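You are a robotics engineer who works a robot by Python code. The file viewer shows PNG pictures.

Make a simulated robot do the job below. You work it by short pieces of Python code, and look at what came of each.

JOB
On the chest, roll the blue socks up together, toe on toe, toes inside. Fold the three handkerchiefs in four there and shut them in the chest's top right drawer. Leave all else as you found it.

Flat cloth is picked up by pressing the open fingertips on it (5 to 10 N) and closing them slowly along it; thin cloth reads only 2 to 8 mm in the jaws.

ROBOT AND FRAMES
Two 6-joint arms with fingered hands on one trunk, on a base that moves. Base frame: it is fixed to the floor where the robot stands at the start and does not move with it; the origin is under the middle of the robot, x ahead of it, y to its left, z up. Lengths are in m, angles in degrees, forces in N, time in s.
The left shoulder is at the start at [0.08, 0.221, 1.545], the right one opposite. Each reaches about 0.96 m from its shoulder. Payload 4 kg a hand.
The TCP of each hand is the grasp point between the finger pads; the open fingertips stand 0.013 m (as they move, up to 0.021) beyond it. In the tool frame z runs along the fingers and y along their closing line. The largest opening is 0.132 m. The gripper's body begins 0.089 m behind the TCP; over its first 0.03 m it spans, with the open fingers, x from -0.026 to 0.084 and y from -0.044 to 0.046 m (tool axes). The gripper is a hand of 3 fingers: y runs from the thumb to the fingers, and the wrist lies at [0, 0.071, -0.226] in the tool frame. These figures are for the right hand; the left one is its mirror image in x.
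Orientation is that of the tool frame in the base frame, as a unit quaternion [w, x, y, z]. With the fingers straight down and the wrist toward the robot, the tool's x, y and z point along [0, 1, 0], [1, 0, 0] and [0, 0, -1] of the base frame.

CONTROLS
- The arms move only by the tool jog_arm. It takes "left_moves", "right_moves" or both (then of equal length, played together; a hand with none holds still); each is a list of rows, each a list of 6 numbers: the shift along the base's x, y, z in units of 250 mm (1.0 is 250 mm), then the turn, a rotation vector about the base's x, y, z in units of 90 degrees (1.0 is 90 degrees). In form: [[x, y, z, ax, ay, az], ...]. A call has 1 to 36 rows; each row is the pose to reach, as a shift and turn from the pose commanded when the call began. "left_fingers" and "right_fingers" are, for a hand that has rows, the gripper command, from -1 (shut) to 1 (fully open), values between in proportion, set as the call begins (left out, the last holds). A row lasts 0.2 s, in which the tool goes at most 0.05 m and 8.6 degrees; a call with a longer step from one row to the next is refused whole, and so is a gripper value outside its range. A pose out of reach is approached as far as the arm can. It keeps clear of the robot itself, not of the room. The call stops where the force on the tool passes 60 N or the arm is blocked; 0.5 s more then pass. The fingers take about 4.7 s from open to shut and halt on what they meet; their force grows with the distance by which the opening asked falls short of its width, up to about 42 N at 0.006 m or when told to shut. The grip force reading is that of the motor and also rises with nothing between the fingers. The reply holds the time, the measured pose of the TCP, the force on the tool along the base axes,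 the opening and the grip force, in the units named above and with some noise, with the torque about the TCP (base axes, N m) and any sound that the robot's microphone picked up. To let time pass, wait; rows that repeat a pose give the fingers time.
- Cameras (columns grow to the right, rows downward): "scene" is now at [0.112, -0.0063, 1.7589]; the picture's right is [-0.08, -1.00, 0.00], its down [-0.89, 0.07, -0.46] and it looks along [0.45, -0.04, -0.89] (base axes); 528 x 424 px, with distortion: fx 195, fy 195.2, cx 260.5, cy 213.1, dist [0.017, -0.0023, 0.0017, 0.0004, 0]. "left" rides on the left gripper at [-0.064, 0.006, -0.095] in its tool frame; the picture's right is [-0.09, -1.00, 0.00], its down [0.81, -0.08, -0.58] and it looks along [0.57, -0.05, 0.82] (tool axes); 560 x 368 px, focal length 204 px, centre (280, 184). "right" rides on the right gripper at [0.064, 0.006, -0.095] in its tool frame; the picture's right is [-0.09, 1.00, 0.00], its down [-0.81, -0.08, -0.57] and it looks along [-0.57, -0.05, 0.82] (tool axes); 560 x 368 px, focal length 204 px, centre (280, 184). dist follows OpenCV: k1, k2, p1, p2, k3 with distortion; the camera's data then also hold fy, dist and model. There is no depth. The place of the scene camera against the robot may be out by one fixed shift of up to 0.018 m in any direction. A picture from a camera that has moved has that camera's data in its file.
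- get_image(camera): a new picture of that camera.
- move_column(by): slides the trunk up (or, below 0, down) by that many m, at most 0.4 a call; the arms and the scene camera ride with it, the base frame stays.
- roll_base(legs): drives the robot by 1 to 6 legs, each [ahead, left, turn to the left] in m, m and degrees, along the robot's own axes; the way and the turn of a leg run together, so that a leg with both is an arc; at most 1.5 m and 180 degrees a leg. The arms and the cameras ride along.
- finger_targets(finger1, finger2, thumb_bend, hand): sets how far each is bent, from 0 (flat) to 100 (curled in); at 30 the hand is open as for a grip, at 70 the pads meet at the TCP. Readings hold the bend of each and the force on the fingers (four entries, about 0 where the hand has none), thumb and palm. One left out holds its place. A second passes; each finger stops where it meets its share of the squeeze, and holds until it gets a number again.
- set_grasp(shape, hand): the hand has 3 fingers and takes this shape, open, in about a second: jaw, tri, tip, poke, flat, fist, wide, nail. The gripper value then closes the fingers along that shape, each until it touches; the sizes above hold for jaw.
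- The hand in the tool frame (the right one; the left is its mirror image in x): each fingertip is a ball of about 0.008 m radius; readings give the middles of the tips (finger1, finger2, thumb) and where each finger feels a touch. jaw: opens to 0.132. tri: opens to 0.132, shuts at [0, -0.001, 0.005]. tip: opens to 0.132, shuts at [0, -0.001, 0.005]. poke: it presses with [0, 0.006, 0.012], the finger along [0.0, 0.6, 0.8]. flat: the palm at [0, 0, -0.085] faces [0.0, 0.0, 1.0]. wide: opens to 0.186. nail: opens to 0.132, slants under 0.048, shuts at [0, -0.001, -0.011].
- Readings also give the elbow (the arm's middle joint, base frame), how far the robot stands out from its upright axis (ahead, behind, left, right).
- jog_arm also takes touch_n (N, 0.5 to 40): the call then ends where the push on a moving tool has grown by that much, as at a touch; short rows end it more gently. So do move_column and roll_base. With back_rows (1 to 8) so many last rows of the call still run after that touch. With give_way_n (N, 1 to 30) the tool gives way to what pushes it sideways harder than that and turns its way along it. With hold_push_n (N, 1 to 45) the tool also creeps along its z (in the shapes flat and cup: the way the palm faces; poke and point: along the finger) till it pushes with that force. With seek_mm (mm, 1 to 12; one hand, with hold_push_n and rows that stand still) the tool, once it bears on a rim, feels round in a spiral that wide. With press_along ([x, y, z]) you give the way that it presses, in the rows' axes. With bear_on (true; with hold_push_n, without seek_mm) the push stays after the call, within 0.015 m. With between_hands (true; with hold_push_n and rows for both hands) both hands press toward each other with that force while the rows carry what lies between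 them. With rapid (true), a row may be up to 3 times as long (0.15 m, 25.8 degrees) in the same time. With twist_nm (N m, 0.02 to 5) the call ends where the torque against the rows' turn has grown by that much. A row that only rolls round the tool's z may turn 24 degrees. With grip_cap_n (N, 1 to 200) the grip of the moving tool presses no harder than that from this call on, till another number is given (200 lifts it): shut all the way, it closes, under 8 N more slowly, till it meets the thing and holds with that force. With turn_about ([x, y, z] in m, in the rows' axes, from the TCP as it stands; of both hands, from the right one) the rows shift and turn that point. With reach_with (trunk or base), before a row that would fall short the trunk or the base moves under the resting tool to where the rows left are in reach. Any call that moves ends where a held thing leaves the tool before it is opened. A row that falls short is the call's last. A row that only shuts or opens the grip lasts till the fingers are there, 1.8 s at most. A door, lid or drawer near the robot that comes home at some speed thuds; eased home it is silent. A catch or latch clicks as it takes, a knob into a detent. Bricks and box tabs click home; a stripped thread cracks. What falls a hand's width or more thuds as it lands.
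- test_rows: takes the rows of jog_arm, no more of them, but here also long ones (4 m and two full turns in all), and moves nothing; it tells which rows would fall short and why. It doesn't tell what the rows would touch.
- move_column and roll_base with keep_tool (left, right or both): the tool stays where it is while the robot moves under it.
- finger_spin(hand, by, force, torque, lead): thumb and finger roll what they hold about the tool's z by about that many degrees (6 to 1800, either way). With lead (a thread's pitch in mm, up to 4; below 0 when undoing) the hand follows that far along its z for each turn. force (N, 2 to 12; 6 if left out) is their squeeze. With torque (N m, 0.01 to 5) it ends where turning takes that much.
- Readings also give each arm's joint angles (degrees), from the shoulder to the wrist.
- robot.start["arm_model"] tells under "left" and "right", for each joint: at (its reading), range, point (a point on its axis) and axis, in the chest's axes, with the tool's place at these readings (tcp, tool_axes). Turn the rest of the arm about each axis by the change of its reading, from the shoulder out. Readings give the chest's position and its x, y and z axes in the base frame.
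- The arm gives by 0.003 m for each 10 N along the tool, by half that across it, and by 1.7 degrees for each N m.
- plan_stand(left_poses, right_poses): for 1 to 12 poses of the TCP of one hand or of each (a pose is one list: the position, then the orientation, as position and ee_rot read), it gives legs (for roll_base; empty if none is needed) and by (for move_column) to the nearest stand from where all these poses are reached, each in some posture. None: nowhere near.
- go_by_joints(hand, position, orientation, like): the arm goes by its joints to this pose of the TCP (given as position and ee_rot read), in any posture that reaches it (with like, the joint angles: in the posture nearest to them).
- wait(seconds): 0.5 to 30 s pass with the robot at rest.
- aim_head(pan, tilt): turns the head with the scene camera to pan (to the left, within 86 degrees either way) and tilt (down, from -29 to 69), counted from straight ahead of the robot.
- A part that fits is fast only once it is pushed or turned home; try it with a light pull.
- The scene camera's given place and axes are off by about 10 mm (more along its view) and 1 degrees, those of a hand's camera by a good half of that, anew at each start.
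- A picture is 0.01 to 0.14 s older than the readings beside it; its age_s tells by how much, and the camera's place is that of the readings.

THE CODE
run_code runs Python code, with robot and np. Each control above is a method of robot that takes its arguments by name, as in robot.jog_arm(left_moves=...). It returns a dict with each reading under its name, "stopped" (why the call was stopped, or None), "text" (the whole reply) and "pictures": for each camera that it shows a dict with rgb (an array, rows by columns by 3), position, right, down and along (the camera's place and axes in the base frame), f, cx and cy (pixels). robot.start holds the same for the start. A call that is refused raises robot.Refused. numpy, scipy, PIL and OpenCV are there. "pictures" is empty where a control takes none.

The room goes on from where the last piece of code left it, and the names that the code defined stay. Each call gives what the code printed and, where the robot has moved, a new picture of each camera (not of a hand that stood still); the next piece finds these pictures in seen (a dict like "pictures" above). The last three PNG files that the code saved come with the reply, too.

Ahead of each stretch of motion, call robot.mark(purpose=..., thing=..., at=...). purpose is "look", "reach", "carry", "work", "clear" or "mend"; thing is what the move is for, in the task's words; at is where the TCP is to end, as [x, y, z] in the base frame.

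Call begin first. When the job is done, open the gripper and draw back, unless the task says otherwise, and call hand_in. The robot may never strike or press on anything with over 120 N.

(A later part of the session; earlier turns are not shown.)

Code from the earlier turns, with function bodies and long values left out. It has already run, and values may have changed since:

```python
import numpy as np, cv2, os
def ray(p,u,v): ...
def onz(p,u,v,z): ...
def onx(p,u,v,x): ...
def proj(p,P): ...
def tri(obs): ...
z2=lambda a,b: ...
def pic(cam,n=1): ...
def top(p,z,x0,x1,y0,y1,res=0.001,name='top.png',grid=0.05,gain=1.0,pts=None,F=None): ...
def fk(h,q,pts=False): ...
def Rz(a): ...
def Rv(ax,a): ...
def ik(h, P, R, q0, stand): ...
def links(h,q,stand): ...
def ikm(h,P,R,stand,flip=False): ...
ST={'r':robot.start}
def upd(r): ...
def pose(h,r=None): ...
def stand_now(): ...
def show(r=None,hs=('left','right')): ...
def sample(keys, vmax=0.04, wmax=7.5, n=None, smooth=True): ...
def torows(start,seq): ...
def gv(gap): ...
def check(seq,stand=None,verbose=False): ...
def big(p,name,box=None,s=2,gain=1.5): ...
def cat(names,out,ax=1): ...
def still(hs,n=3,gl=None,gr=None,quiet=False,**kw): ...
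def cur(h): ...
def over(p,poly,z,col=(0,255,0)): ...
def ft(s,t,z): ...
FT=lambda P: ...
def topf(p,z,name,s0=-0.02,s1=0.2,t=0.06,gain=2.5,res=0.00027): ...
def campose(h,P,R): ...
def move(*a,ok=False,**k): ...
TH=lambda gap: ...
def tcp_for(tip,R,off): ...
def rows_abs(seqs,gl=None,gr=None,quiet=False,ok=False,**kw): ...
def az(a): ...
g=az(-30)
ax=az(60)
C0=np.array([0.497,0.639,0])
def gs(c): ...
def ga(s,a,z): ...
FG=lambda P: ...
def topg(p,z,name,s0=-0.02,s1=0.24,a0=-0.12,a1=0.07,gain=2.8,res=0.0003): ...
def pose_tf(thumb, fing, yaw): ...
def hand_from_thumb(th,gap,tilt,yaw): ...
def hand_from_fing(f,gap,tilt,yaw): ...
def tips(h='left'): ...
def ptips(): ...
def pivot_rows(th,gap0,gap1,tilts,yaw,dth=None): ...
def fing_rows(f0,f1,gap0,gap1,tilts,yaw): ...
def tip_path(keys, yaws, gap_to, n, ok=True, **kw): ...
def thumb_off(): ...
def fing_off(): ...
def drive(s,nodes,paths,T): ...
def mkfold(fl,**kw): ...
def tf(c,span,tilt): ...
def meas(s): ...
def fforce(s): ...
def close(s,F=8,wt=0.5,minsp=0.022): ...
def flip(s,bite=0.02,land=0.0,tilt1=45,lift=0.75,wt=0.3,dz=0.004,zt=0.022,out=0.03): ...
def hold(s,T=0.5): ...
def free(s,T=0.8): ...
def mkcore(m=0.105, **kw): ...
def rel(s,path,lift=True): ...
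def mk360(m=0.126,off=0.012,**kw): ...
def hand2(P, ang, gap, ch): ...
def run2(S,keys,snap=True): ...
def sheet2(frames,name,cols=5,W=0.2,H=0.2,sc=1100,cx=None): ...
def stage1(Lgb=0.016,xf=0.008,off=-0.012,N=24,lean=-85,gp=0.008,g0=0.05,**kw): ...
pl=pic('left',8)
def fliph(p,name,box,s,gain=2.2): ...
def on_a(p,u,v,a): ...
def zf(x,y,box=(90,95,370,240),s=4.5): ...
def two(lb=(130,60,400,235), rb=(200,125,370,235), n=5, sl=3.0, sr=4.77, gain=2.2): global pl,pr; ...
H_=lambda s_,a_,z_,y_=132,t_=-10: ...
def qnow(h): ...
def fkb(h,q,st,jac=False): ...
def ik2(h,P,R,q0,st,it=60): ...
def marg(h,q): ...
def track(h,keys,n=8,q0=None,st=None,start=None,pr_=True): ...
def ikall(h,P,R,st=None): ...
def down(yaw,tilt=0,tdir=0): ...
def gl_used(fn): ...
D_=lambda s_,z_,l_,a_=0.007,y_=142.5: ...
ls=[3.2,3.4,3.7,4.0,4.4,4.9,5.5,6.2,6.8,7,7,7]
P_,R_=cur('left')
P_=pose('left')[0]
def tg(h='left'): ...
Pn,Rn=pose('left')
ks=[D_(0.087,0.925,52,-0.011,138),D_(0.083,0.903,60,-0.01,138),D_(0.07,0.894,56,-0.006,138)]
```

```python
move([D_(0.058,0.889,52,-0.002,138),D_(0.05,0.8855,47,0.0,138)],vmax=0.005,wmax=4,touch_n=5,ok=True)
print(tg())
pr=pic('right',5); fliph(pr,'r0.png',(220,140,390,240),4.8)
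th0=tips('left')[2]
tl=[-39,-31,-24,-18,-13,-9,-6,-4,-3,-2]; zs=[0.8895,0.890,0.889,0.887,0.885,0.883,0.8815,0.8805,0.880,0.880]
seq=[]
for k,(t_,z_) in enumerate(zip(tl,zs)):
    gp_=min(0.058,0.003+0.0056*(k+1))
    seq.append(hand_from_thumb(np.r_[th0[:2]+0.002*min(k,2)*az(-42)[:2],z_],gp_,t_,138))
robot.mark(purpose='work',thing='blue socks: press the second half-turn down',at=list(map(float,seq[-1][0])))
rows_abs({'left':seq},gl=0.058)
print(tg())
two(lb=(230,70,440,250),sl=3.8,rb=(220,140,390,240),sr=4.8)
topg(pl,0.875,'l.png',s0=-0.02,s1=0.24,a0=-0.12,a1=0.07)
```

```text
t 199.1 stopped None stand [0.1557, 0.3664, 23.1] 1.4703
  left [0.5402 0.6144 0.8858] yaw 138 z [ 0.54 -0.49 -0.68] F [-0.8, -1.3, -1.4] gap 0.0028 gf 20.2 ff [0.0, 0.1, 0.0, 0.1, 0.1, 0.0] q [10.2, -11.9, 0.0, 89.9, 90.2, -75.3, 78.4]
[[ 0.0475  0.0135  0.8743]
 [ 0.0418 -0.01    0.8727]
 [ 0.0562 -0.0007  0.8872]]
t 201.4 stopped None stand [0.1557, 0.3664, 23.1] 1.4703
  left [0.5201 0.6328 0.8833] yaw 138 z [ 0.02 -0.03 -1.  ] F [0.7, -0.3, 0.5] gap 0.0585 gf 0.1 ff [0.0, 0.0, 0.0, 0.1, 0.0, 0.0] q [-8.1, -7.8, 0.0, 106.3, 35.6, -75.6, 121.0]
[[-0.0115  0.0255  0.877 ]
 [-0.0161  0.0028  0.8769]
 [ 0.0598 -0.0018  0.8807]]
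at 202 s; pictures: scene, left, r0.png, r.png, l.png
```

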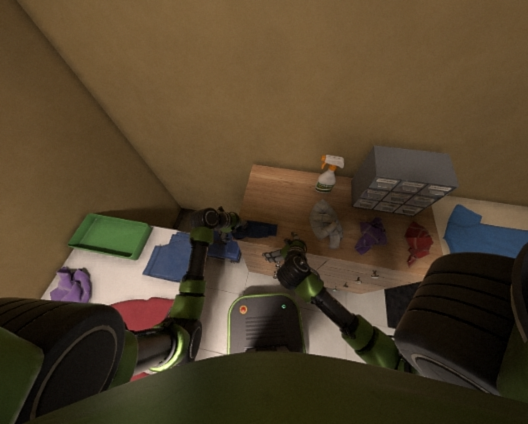

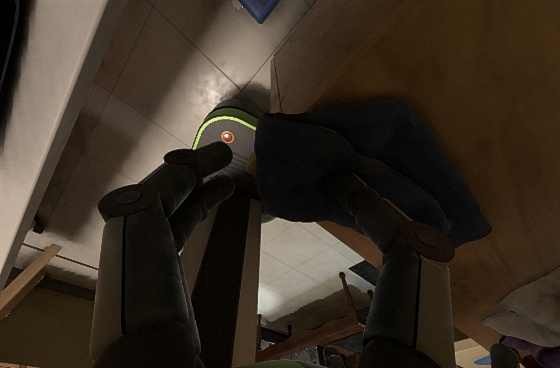

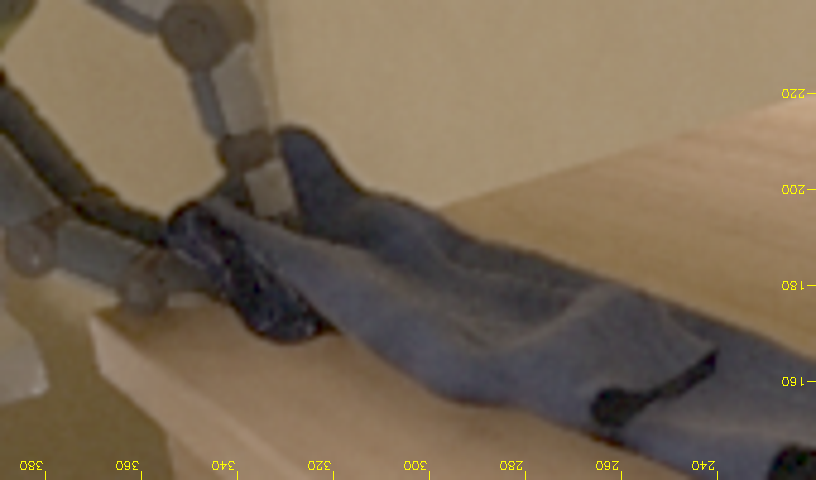

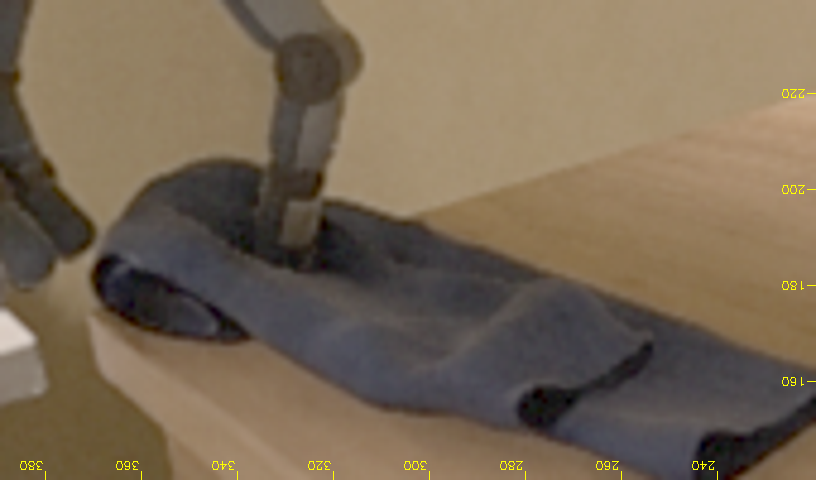

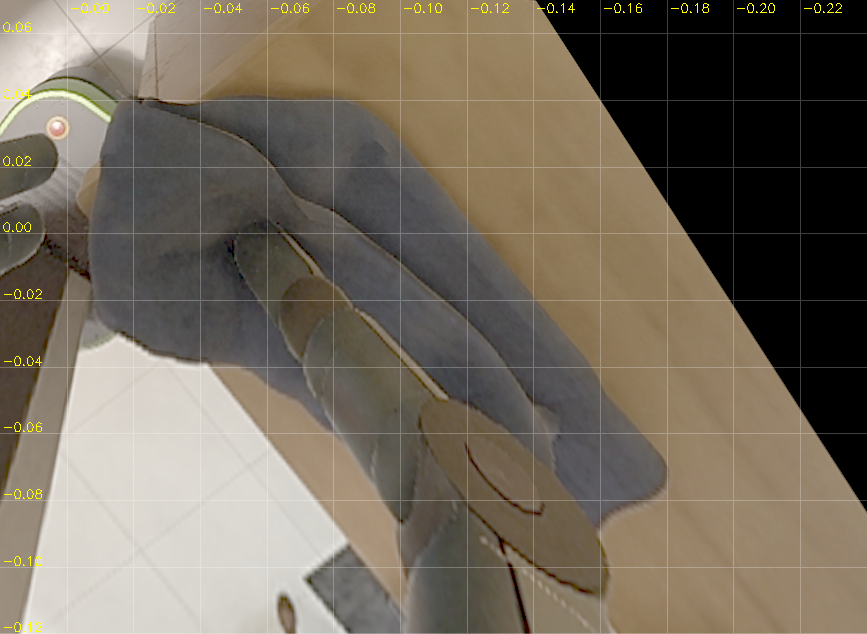

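```python
Pp,Rp=hand_from_fing(ga(0.026,0.003,0.881),0.056,7,122)
P_,R_=cur('left')
robot.mark(purpose='reach',thing='blue socks: third fold of the roll',at=list(map(float,Pp)))
move([(P_+[0,0,0.024]+0.004*g,R_),(Pp+[0,0,0.034]-0.01*g,down(126,5,-54)),(Pp+[0,0,0.028],Rp)],gl=0.056,vmax=0.016)
two(lb=(170,70,420,250),sl=3.3,rb=(220,140,390,240),sr=4.8)
topg(pl,0.875,'t.png',s0=-0.02,s1=0.22,a0=-0.13,a1=0.07)
print(tg())
```

```text
t 203.3 stopped None stand [0.1557, 0.3664, 23.1] 1.4703
  left [0.5399 0.5982 0.9097] yaw 122 z [-0.07  0.11 -0.99] F [-0.1, 0.5, 0.9] gap 0.056 gf 0.0 ff [0.0, 0.0, 0.1, 0.1, 0.0, 0.1] q [-18.0, -0.4, 0.0, 104.7, 29.0, -88.4, 120.0]
[[ 0.0311  0.0137  0.9086]
 [ 0.0198 -0.0067  0.909 ]
 [ 0.0898 -0.031   0.9016]]
at 203 s; pictures: scene, left, l.png, r.png, t.png
```

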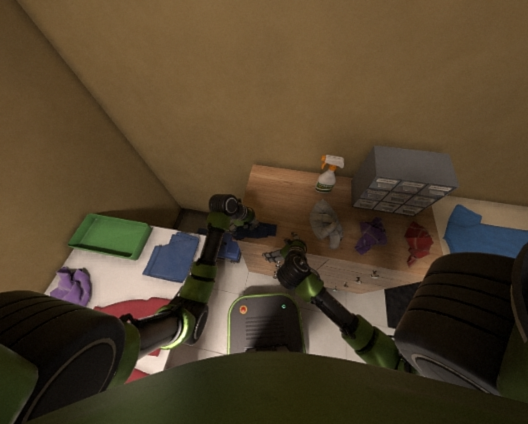

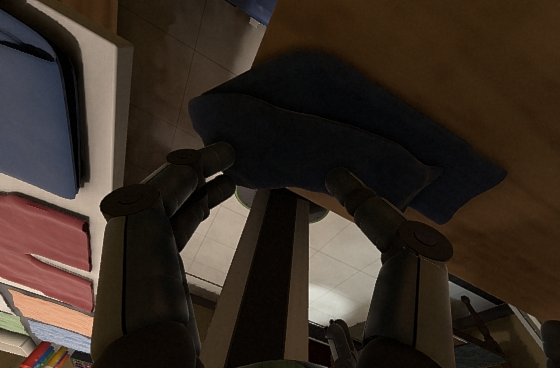

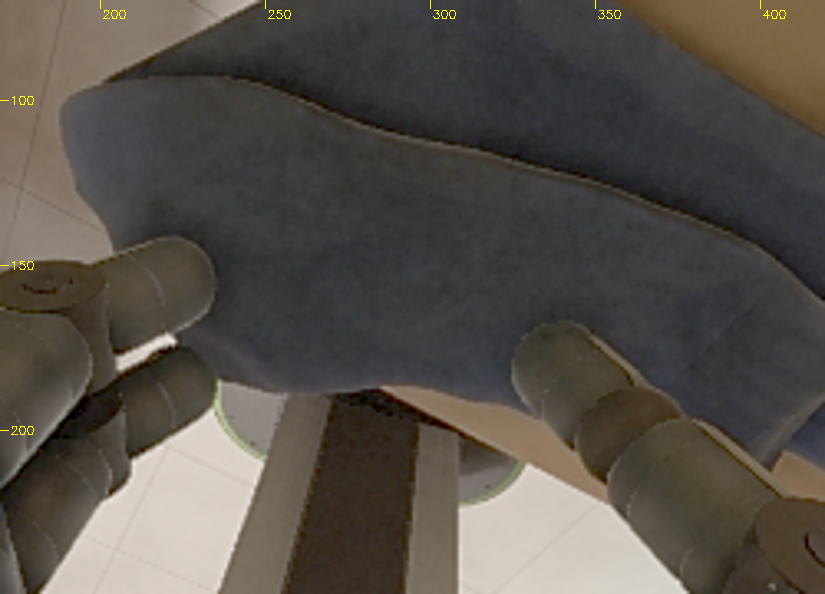

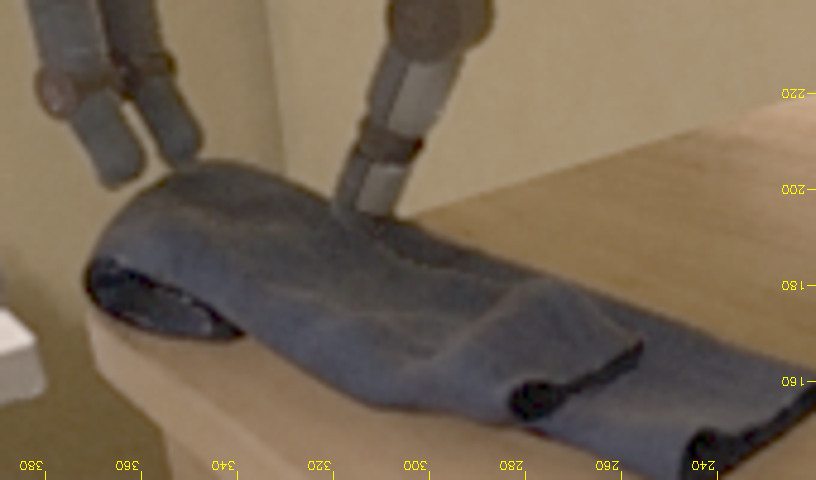

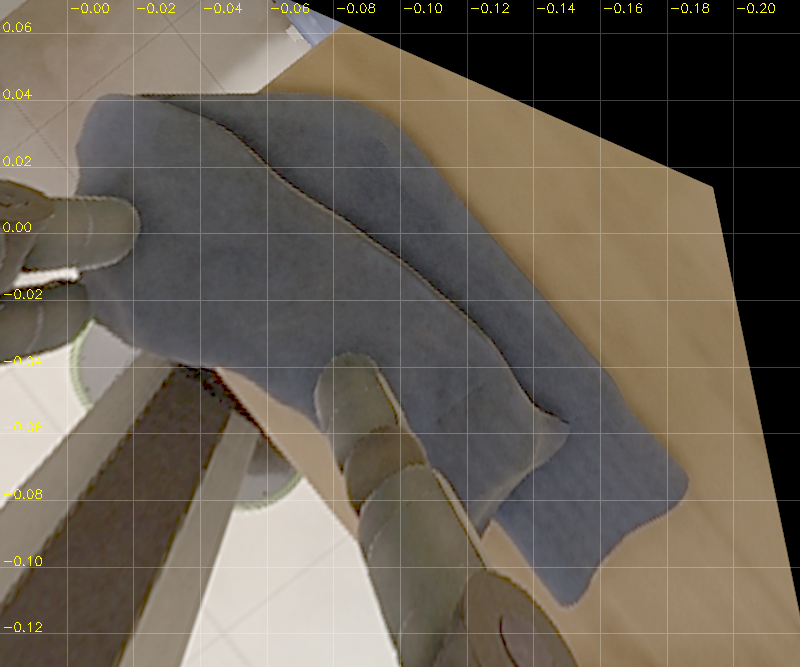

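```python
Pp,Rp=hand_from_fing(ga(0.024,0.004,0.881),0.057,7,129)
move([(Pp+[0,0,0.007],Rp)],gl=0.057,vmax=0.008,wmax=4,quiet=True)
r=move([(Pp+[0,0,-0.009],Rp)],vmax=0.003,touch_n=3,ok=True,quiet=True)
r=still(['left'],n=3,hold_push_n=7.5)
print(tg(),ST['r']['left_torque'])
two(lb=(170,70,420,250),sl=3.3,rb=(220,140,390,240),sr=4.8)
```

```text
t 207.2 stopped None stand [0.1557, 0.3664, 23.1] 1.4704
  left [0.543  0.602  0.8812] yaw 129 z [-0.07  0.09 -0.99] F [-1.2, 0.1, 6.4] gap 0.0563 gf 0.1 ff [0.0, 0.1, 0.0, 0.0, 0.0, 0.0] q [-17.5, -1.1, 0.0, 100.6, 27.8, -80.6, 123.3]
[[ 0.0286  0.0145  0.8802]
 [ 0.02   -0.0066  0.88  ]
 [ 0.0922 -0.0222  0.873 ]] [-0.16, -0.12, -0.04]
at 207 s; pictures: scene, left, l.png, r.png
```

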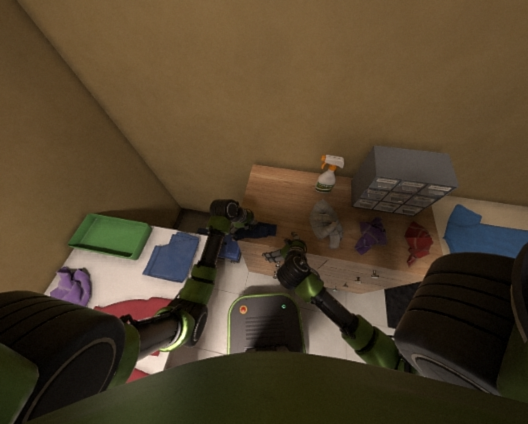

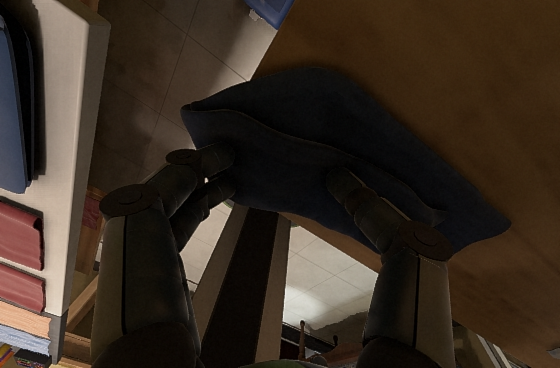

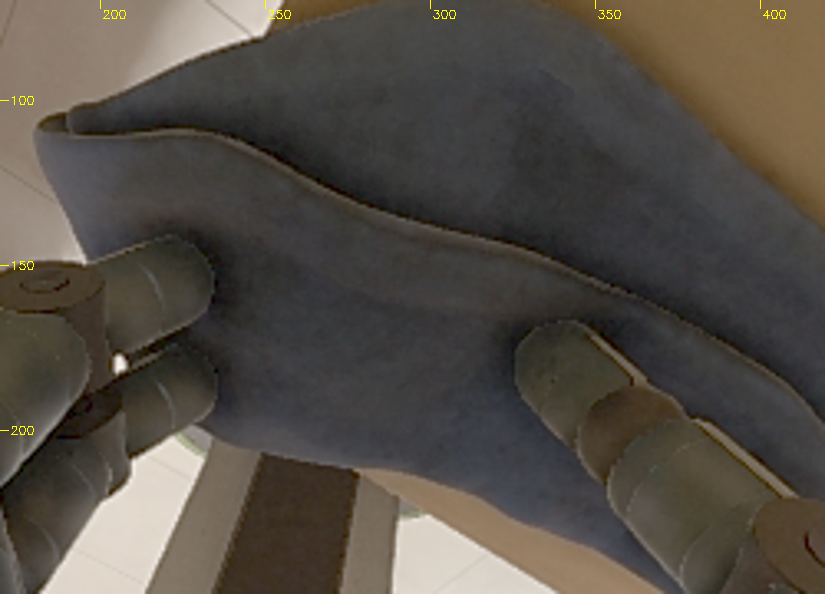

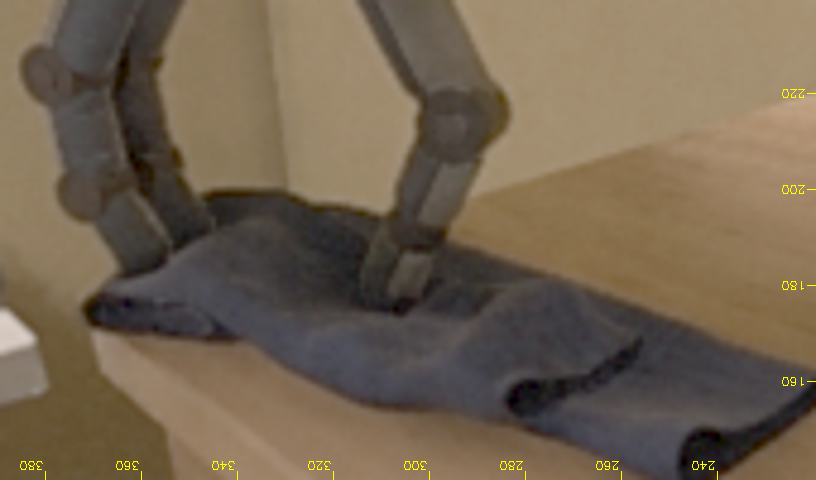

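```python
P_,R_=cur('left')
robot.mark(purpose='work',thing='blue socks: third fold of the roll',at=list(map(float,P_)))
ls=[6.2,6.5,7.1,7.8,8.7,9.8,11,12,12.5,12.5,12.5,12.5]
rows_abs({'left':[(P_,down(129,l_,-51)) for l_ in ls]},gl=0.0,hold_push_n=7.5)
print(tg())
two(lb=(170,50,420,250),sl=3.3,rb=(220,140,390,240),sr=4.8)
```

```text
t 210.2 stopped None stand [0.1557, 0.3665, 23.1] 1.4703
  left [0.5424 0.6021 0.88  ] yaw 129 z [-0.14  0.17 -0.98] F [-0.2, 0.9, 4.9] gap 0.0087 gf 20.3 ff [0.1, 0.0, 0.0, 0.1, 0.0, 0.0] q [-20.6, 1.0, 0.0, 98.6, 21.7, -83.2, 127.1]
[[ 0.0487  0.0072  0.8782]
 [ 0.0425 -0.0163  0.8768]
 [ 0.0693 -0.0136  0.8741]]
at 211 s; pictures: scene, left, l.png, r.png
```

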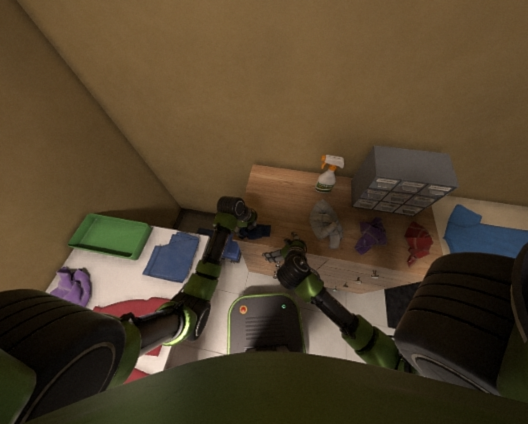

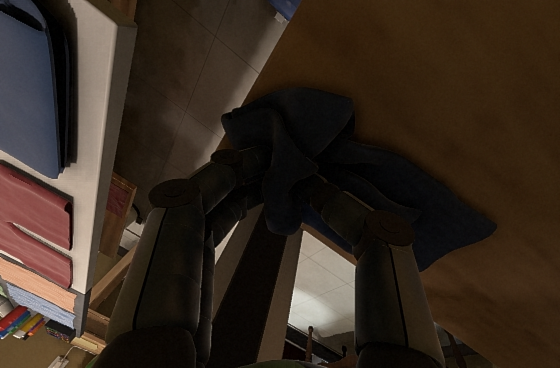

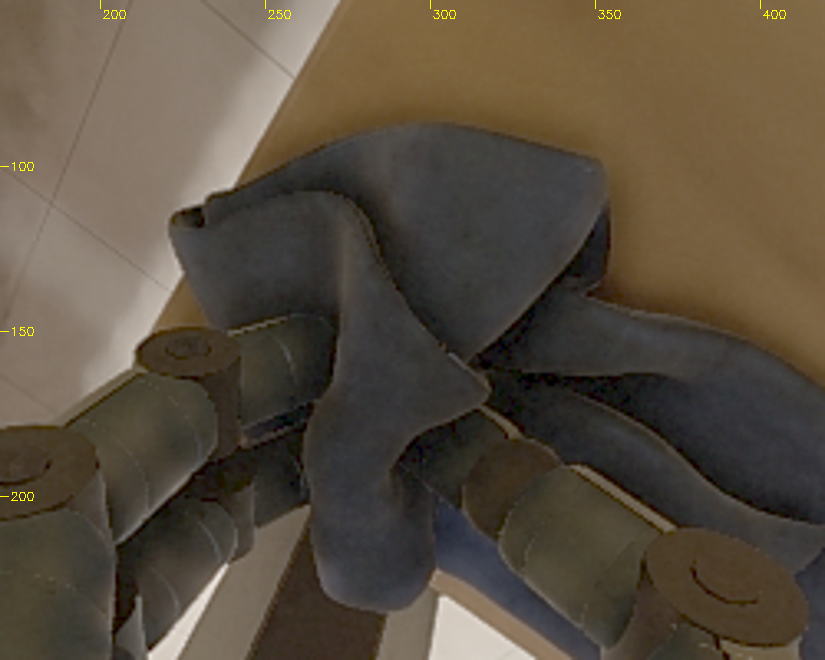

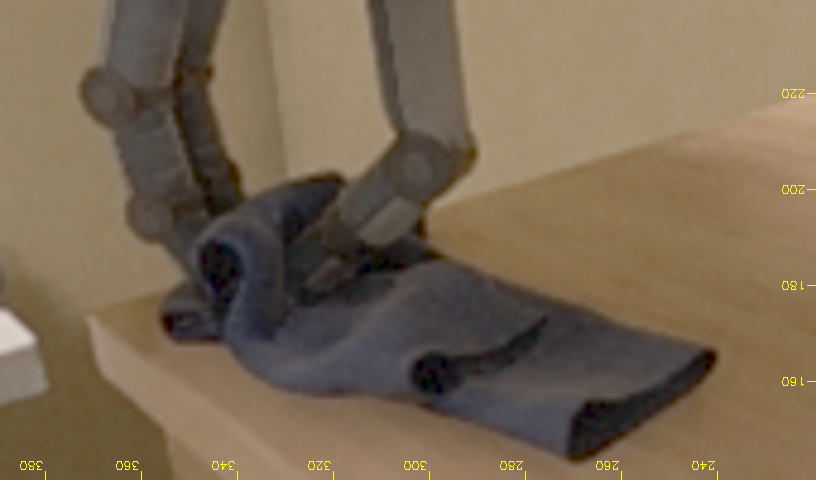

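```python
P_,R_=cur('left'); P_=pose('left')[0]
robot.mark(purpose='carry',thing='rolled blue socks, to a free place on the chest',at=[0.76,0.585,0.89])
move([(P_+[0,0,0.02]+0.004*az(-60),R_),(P_+0.035*az(-50)+[0,0,0.075],down(129,14,-51))],vmax=0.014)
two(lb=(170,50,420,250),sl=3.3,rb=(220,140,390,270),sr=4.8)
```

```text
t 213.1 stopped None stand [0.1557, 0.3664, 23.1] 1.4703
  left [0.5649 0.5749 0.9548] yaw 129 z [-0.16  0.18 -0.97] F [-0.3, 0.3, 0.2] gap 0.0087 gf 20.5 ff [0.0, 0.0, 0.0, 0.0, 0.0, 0.1] q [-25.0, 6.7, 0.0, 104.6, 19.6, -93.5, 135.2]
at 213 s; pictures: scene, left, l.png, r.png
```

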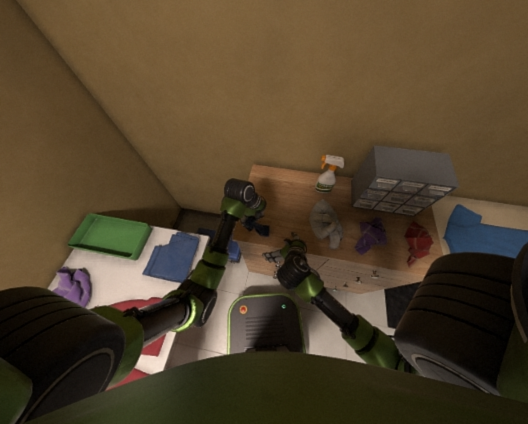

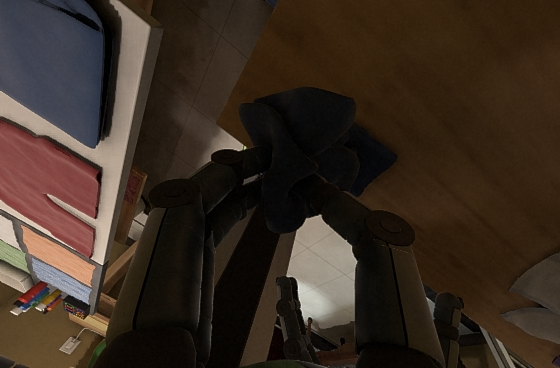

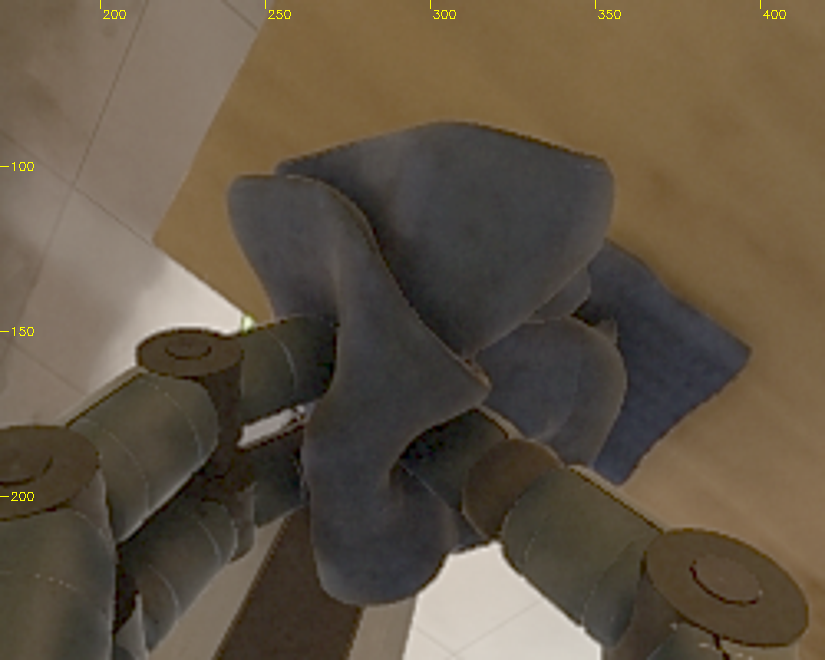

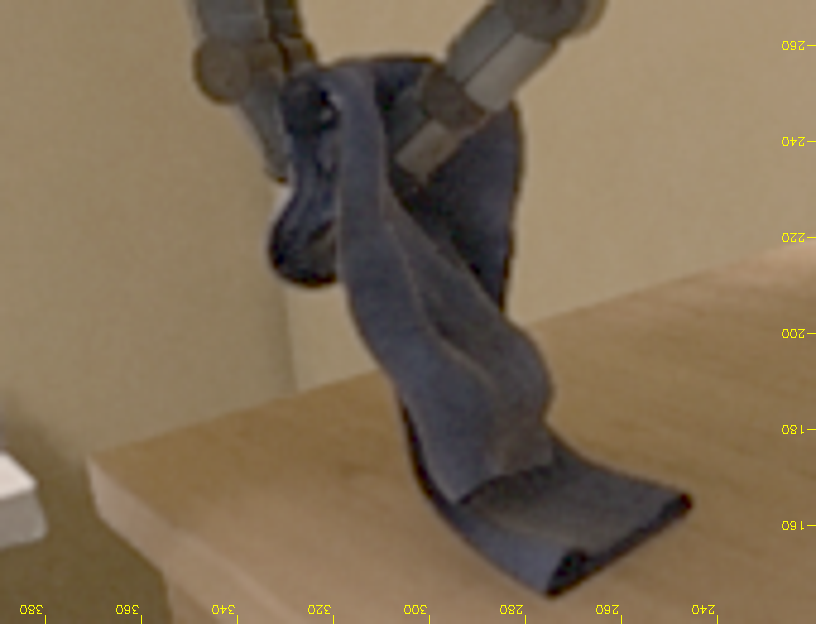

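```python
def LD(x,y,z,lam,yaw=130): return (np.array([x,y,z]),down(yaw,abs(lam),yaw if lam>=0 else yaw+180))
ks=[LD(0.61,0.575,1.005,-20),LD(0.742,0.605,1.0,-33)]
rest=[LD(0.765,0.58,0.93,-25),LD(0.77,0.575,0.905,20),LD(0.765,0.58,0.90,48),LD(0.758,0.589,0.889,47)]
track('left',ks+rest)
move(ks,vmax=0.022,wmax=5)
pl=pic('left',5); pr=pic('right',8)
big(pl,'l.png',(170,30,420,250),3.3,2.2)
print(proj(pr,pose('left')[0]))
fliph(pr,'r.png',(130,140,260,280),5.5)
```

```text
left [0.61  0.575 1.005] [ -27   18   98   15 -101  139] err 0.000 dq 2 margin 14 elbow [0.29 0.59 1.13] wrist [0.62 0.57 1.24]
   left [0.742 0.605 1.   ] [-27  47  47   5 -89 134] err 0.000 dq 9 margin 14 elbow [0.44 0.58 1.24] wrist [0.78 0.56 1.23]
   left [0.765 0.58  0.93 ] [-27  52  27  12 -69 131] err 0.000 dq 4 margin 25 elbow [0.46 0.58 1.27] wrist [0.79 0.56 1.16]
   left [0.77  0.575 0.905] [-14  27  59  58 -61 103] err 0.000 dq 12 margin 37 elbow [0.34 0.63 1.15] wrist [0.68 0.69 1.09]
   left [0.765 0.58  0.9  ] [ -6  26  44  96 -67  69] err 0.000 dq 5 margin 42 elbow [0.33 0.66 1.15] wrist [0.63 0.74 1.  ]
   left [0.758 0.589 0.889] [ -5  26  43  96 -68  68] err 0.000 dq 0 margin 41 elbow [0.33 0.66 1.15] wrist [0.62 0.75 0.99]
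t 216.0 stopped None stand [0.1557, 0.3664, 23.1] 1.4703
  left [0.7428 0.6048 0.9999] yaw 130 z [-0.35  0.42 -0.84] F [-0.3, 0.4, 0.5] gap 0.0084 gf 20.2 ff [0.1, 0.0, 0.1, 0.0, 0.1, 0.0] q [-27.1, 46.1, 0.0, 48.8, 5.1, -89.8, 134.0]
[[230.839 282.837]]
at 216 s; pictures: scene, left, l.png, r.png
```

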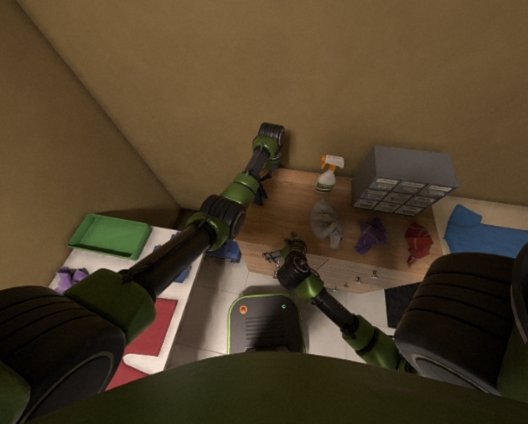

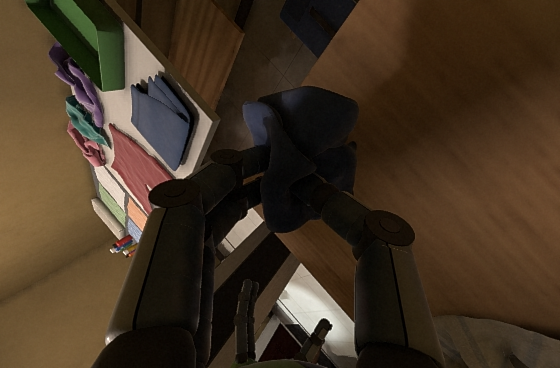

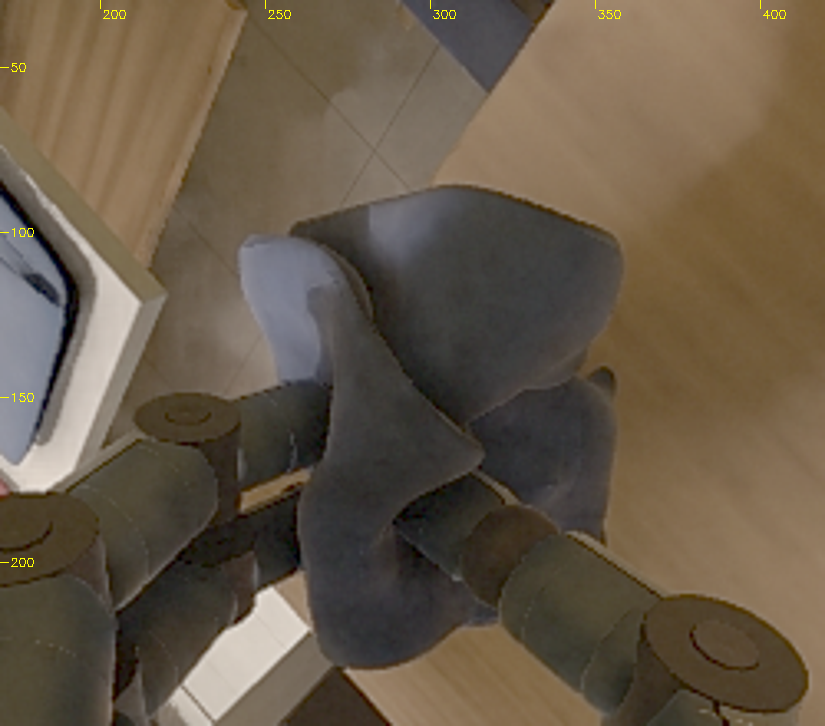

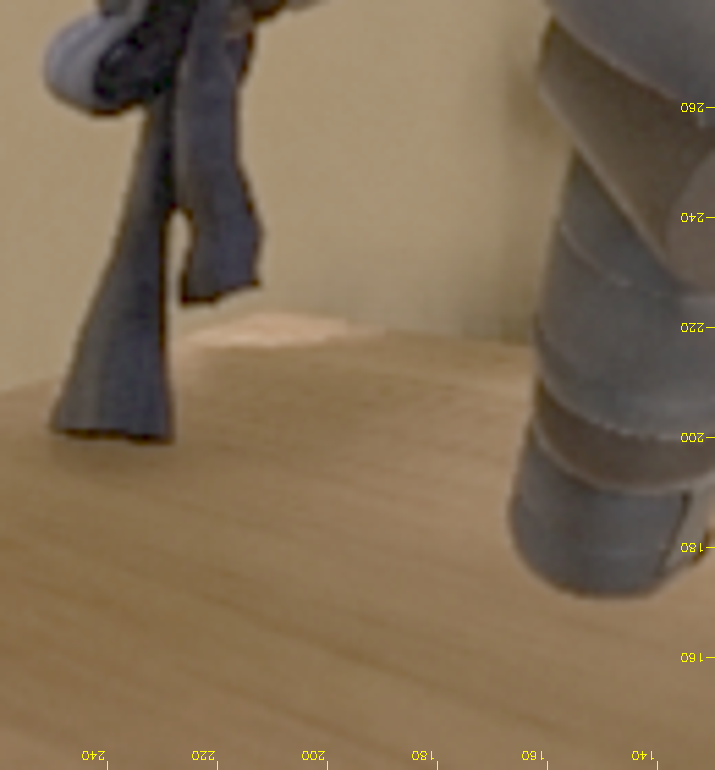

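```python
def on_side(p,u,v,P0_,yaw,off=0.0):
    d_=ray(p,u,v); d_=d_[1] if isinstance(d_,tuple) else d_
    o=np.array(p['position']); n=az(yaw-90); t=((P0_-o)@n+off)/(d_@n); Q=o+t*d_
    return np.round([(Q-P0_)@az(yaw),Q[2]],4)
Pn=pose('left')[0]; bx=(130,140,260,280)
for nm,xy in [('low L',(52,428)),('low R',(172,440)),('up L',(182,302)),('up R',(258,283)),('nose',(55,75)),('nose bottom',(100,112)),('split',(178,210))]:
    print(nm,on_side(pr,*zf(*xy,bx,5.5),Pn,130))
ps=pic('scene',5); big(ps,'s.png',(200,110,320,230),7,2.0)
fliph(pr,'r.png',(170,170,290,330),5.5)
for lam in (-50,-60):
    track('left',[LD(0.75,0.597,0.975,lam),LD(0.77,0.573,0.935,lam),LD(0.785,0.555,0.91,lam+10)])
```

```text
low L [0.0276 0.8557]
low R [-0.0149  0.8541]
up L [-0.0143  0.903 ]
up R [-0.0381  0.9101]
nose [0.0313 0.9745]
nose bottom [0.0163 0.9633]
split [-0.0106  0.933 ]
   left [0.75  0.597 0.975] [-31  58  18  -6 -83 139] err 0.034 dq 17 margin 10 elbow [0.48 0.55 1.31] wrist [0.8  0.5  1.19]
   left [0.77  0.573 0.935] [-33  56  18  -6 -80 140] err 0.068 dq 0 margin 16 elbow [0.47 0.54 1.29] wrist [0.78 0.49 1.17]
   left [0.785 0.555 0.91 ] [-32  55  18   0 -72 139] err 0.067 dq 1 margin 16 elbow [0.47 0.55 1.29] wrist [0.78 0.5  1.16]
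   left [0.75  0.597 0.975] [-33  62   9 -12 -84 142] err 0.063 dq 22 margin 7 elbow [0.49 0.54 1.33] wrist [0.79 0.48 1.18]
   left [0.77  0.573 0.935] [-35  60   9 -11 -81 143] err 0.097 dq 0 margin 7 elbow [0.48 0.53 1.32] wrist [0.78 0.47 1.16]
   left [0.785 0.555 0.91 ] [-34  60   9  -6 -73 142] err 0.096 dq 1 margin 7 elbow [0.48 0.53 1.31] wrist [0.78 0.48 1.15]
at 216 s; pictures: s.png, r.png
```

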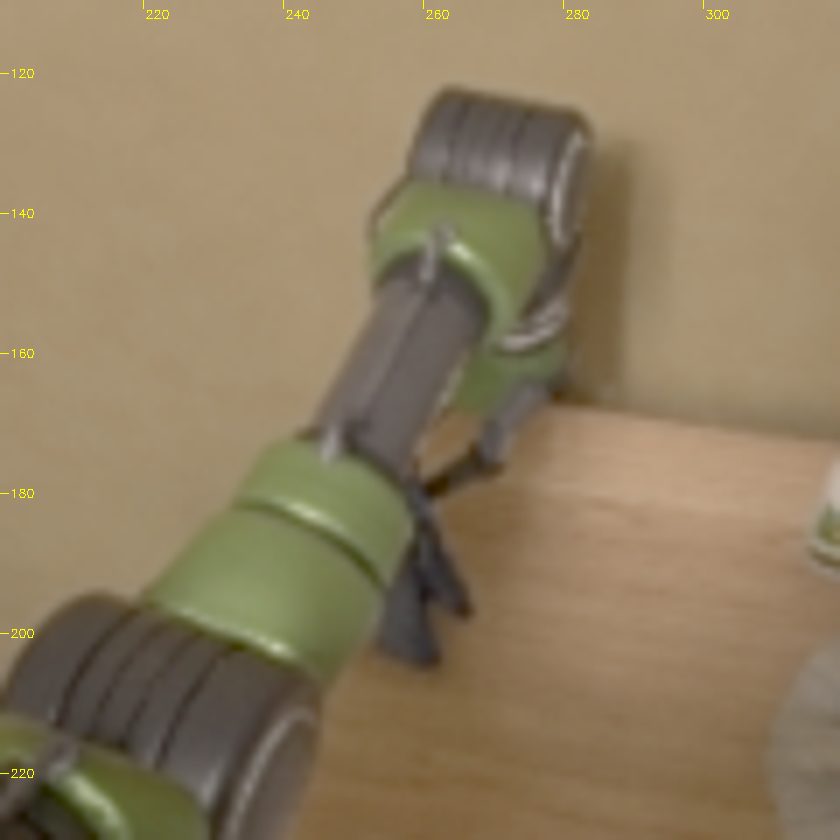

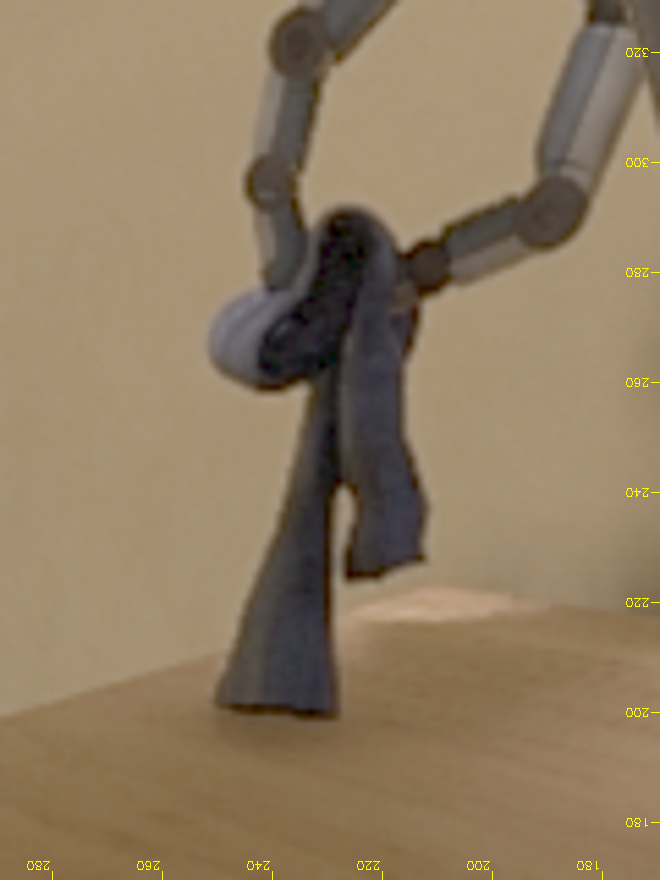

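```python
fdir=az(110); S0=np.array([0.742,0.562,0.0])
ksA=[LD(0.722,0.70,1.0,-33,126),LD(0.712,0.738,0.965,-30,124),LD(0.712,0.732,0.915,-28,122),LD(0.722,0.68,0.906,-28,122),LD(*S0[:2],0.903,-27,122)]
def RL(f_,z_,lam): p_=S0+f_*fdir; return LD(p_[0],p_[1],z_,lam,122)
ksB=[RL(0.021,0.904,0),RL(0.04,0.901,25),RL(0.056,0.893,47)]
o=track('left',ksA+ksB)
```

```text
left [0.722 0.7   1.   ] [-19  41  57   6 -95 122] err 0.000 dq 2 margin 20 elbow [0.42 0.62 1.21] wrist [0.76 0.65 1.23]
   left [0.712 0.738 0.965] [-14  38  57   9 -91 115] err 0.000 dq 1 margin 20 elbow [0.4  0.64 1.2 ] wrist [0.74 0.7  1.2 ]
   left [0.712 0.732 0.915] [-14  38  50  11 -83 112] err 0.000 dq 1 margin 25 elbow [0.4  0.64 1.2 ] wrist [0.74 0.7  1.15]
   left [0.722 0.68  0.906] [-19  39  46  11 -80 116] err 0.000 dq 1 margin 32 elbow [0.41 0.62 1.21] wrist [0.75 0.64 1.14]
   left [0.742 0.562 0.903] [-30  46  33  11 -71 126] err 0.000 dq 3 margin 31 elbow [0.44 0.57 1.24] wrist [0.76 0.53 1.14]
   left [0.735 0.582 0.904] [-19  29  62  36 -74 113] err 0.000 dq 7 margin 38 elbow [0.36 0.62 1.16] wrist [0.7  0.64 1.13]
   left [0.728 0.6   0.901] [ -8  23  62  65 -73  93] err 0.000 dq 4 margin 42 elbow [0.32 0.65 1.14] wrist [0.64 0.73 1.08]
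   left [0.723 0.615 0.893] [  0  26  43  90 -80  69] err 0.000 dq 4 margin 35 elbow [0.33 0.68 1.15] wrist [0.61 0.8  1.  ]
at 216 s; pictures: none, as the robot has not moved
```

```python
robot.mark(purpose='work',thing='blue socks: trail the cuffs under the roll',at=[0.742,0.562,0.903])
move(ksA[:4]+[LD(0.733,0.615,0.905,-28,122)],vmax=0.02,wmax=5)
def side(name='r.png',half=(55,50),s=7,dz=-0.01,n=8,P=None):
    global pr
    pr=pic('right',n); u,v=proj(pr,(pose('left')[0] if P is None else np.array(P))+[0,0,dz])[0]; bx=(int(u-half[0]),int(v-half[1]),int(u+half[0]),int(v+half[1])); fliph(pr,name,bx,s); return bx
bx=side(); print(bx)
pl=pic('left',5); big(pl,'l.png',(130,30,420,250),3,2.2)
```

```text
t 220.3 stopped None stand [0.1557, 0.3664, 23.1] 1.4703
  left [0.7335 0.6142 0.9042] yaw 122 z [-0.25  0.4  -0.88] F [-0.1, 0.5, 0.7] gap 0.0084 gf 19.8 ff [0.0, 0.0, 0.0, 0.0, 0.0, 0.1] q [-25.2, 42.0, 0.0, 41.0, 10.2, -76.5, 122.4]
(187, 170, 297, 270)
at 221 s; pictures: scene, left, r.png, l.png
```

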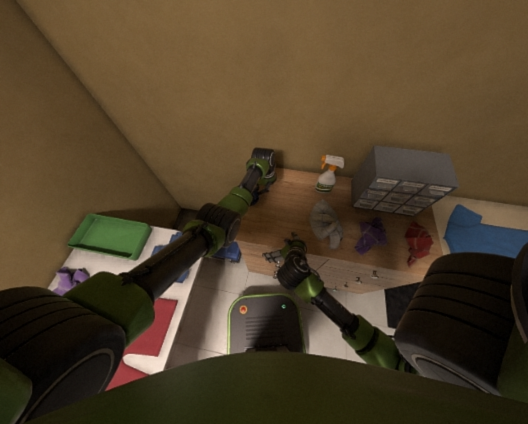

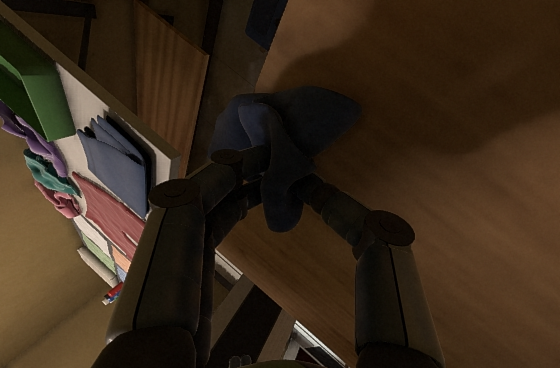

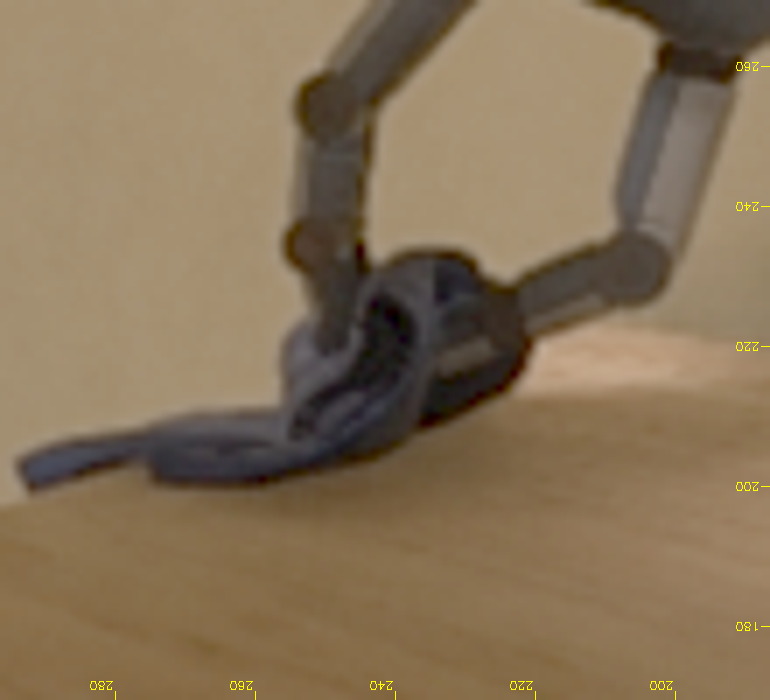

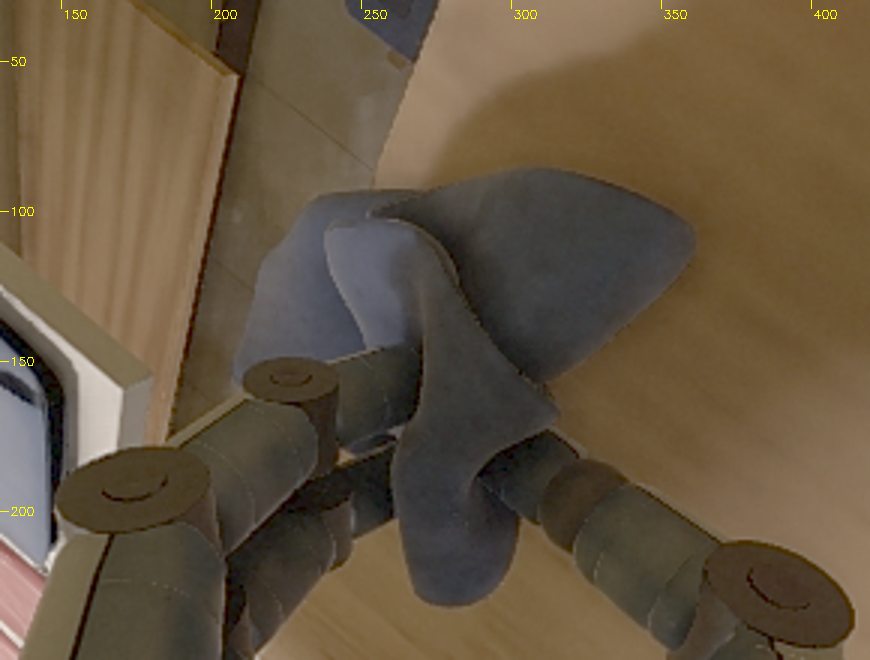

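```python
robot.mark(purpose='work',thing='blue socks: roll the bundle over the cuffs',at=list(map(float,ksB[-1][0])))
move([ksA[4]],vmax=0.018,quiet=True)
move(ksB,vmax=0.008,wmax=6)
print(np.round(tips('left'),4))
bx=side(); print(bx)
pl=pic('left',5); big(pl,'l.png',(130,30,420,250),3,2.2)
```

```text
t 226.0 stopped None stand [0.1557, 0.3664, 23.1] 1.4703
  left [0.7233 0.6154 0.8931] yaw 122 z [ 0.39 -0.62 -0.69] F [-0.5, -1.1, -1.3] gap 0.0084 gf 19.7 ff [0.0, 0.1, 0.1, 0.0, 0.0, 0.0] q [-0.5, 25.6, 0.0, 44.7, 90.1, -79.8, 70.6]
[[0.7317 0.6251 0.8818]
 [0.7115 0.6109 0.8827]
 [0.7291 0.6059 0.9011]]
(191, 164, 301, 264)
at 227 s; pictures: scene, left, r.png, l.png
```

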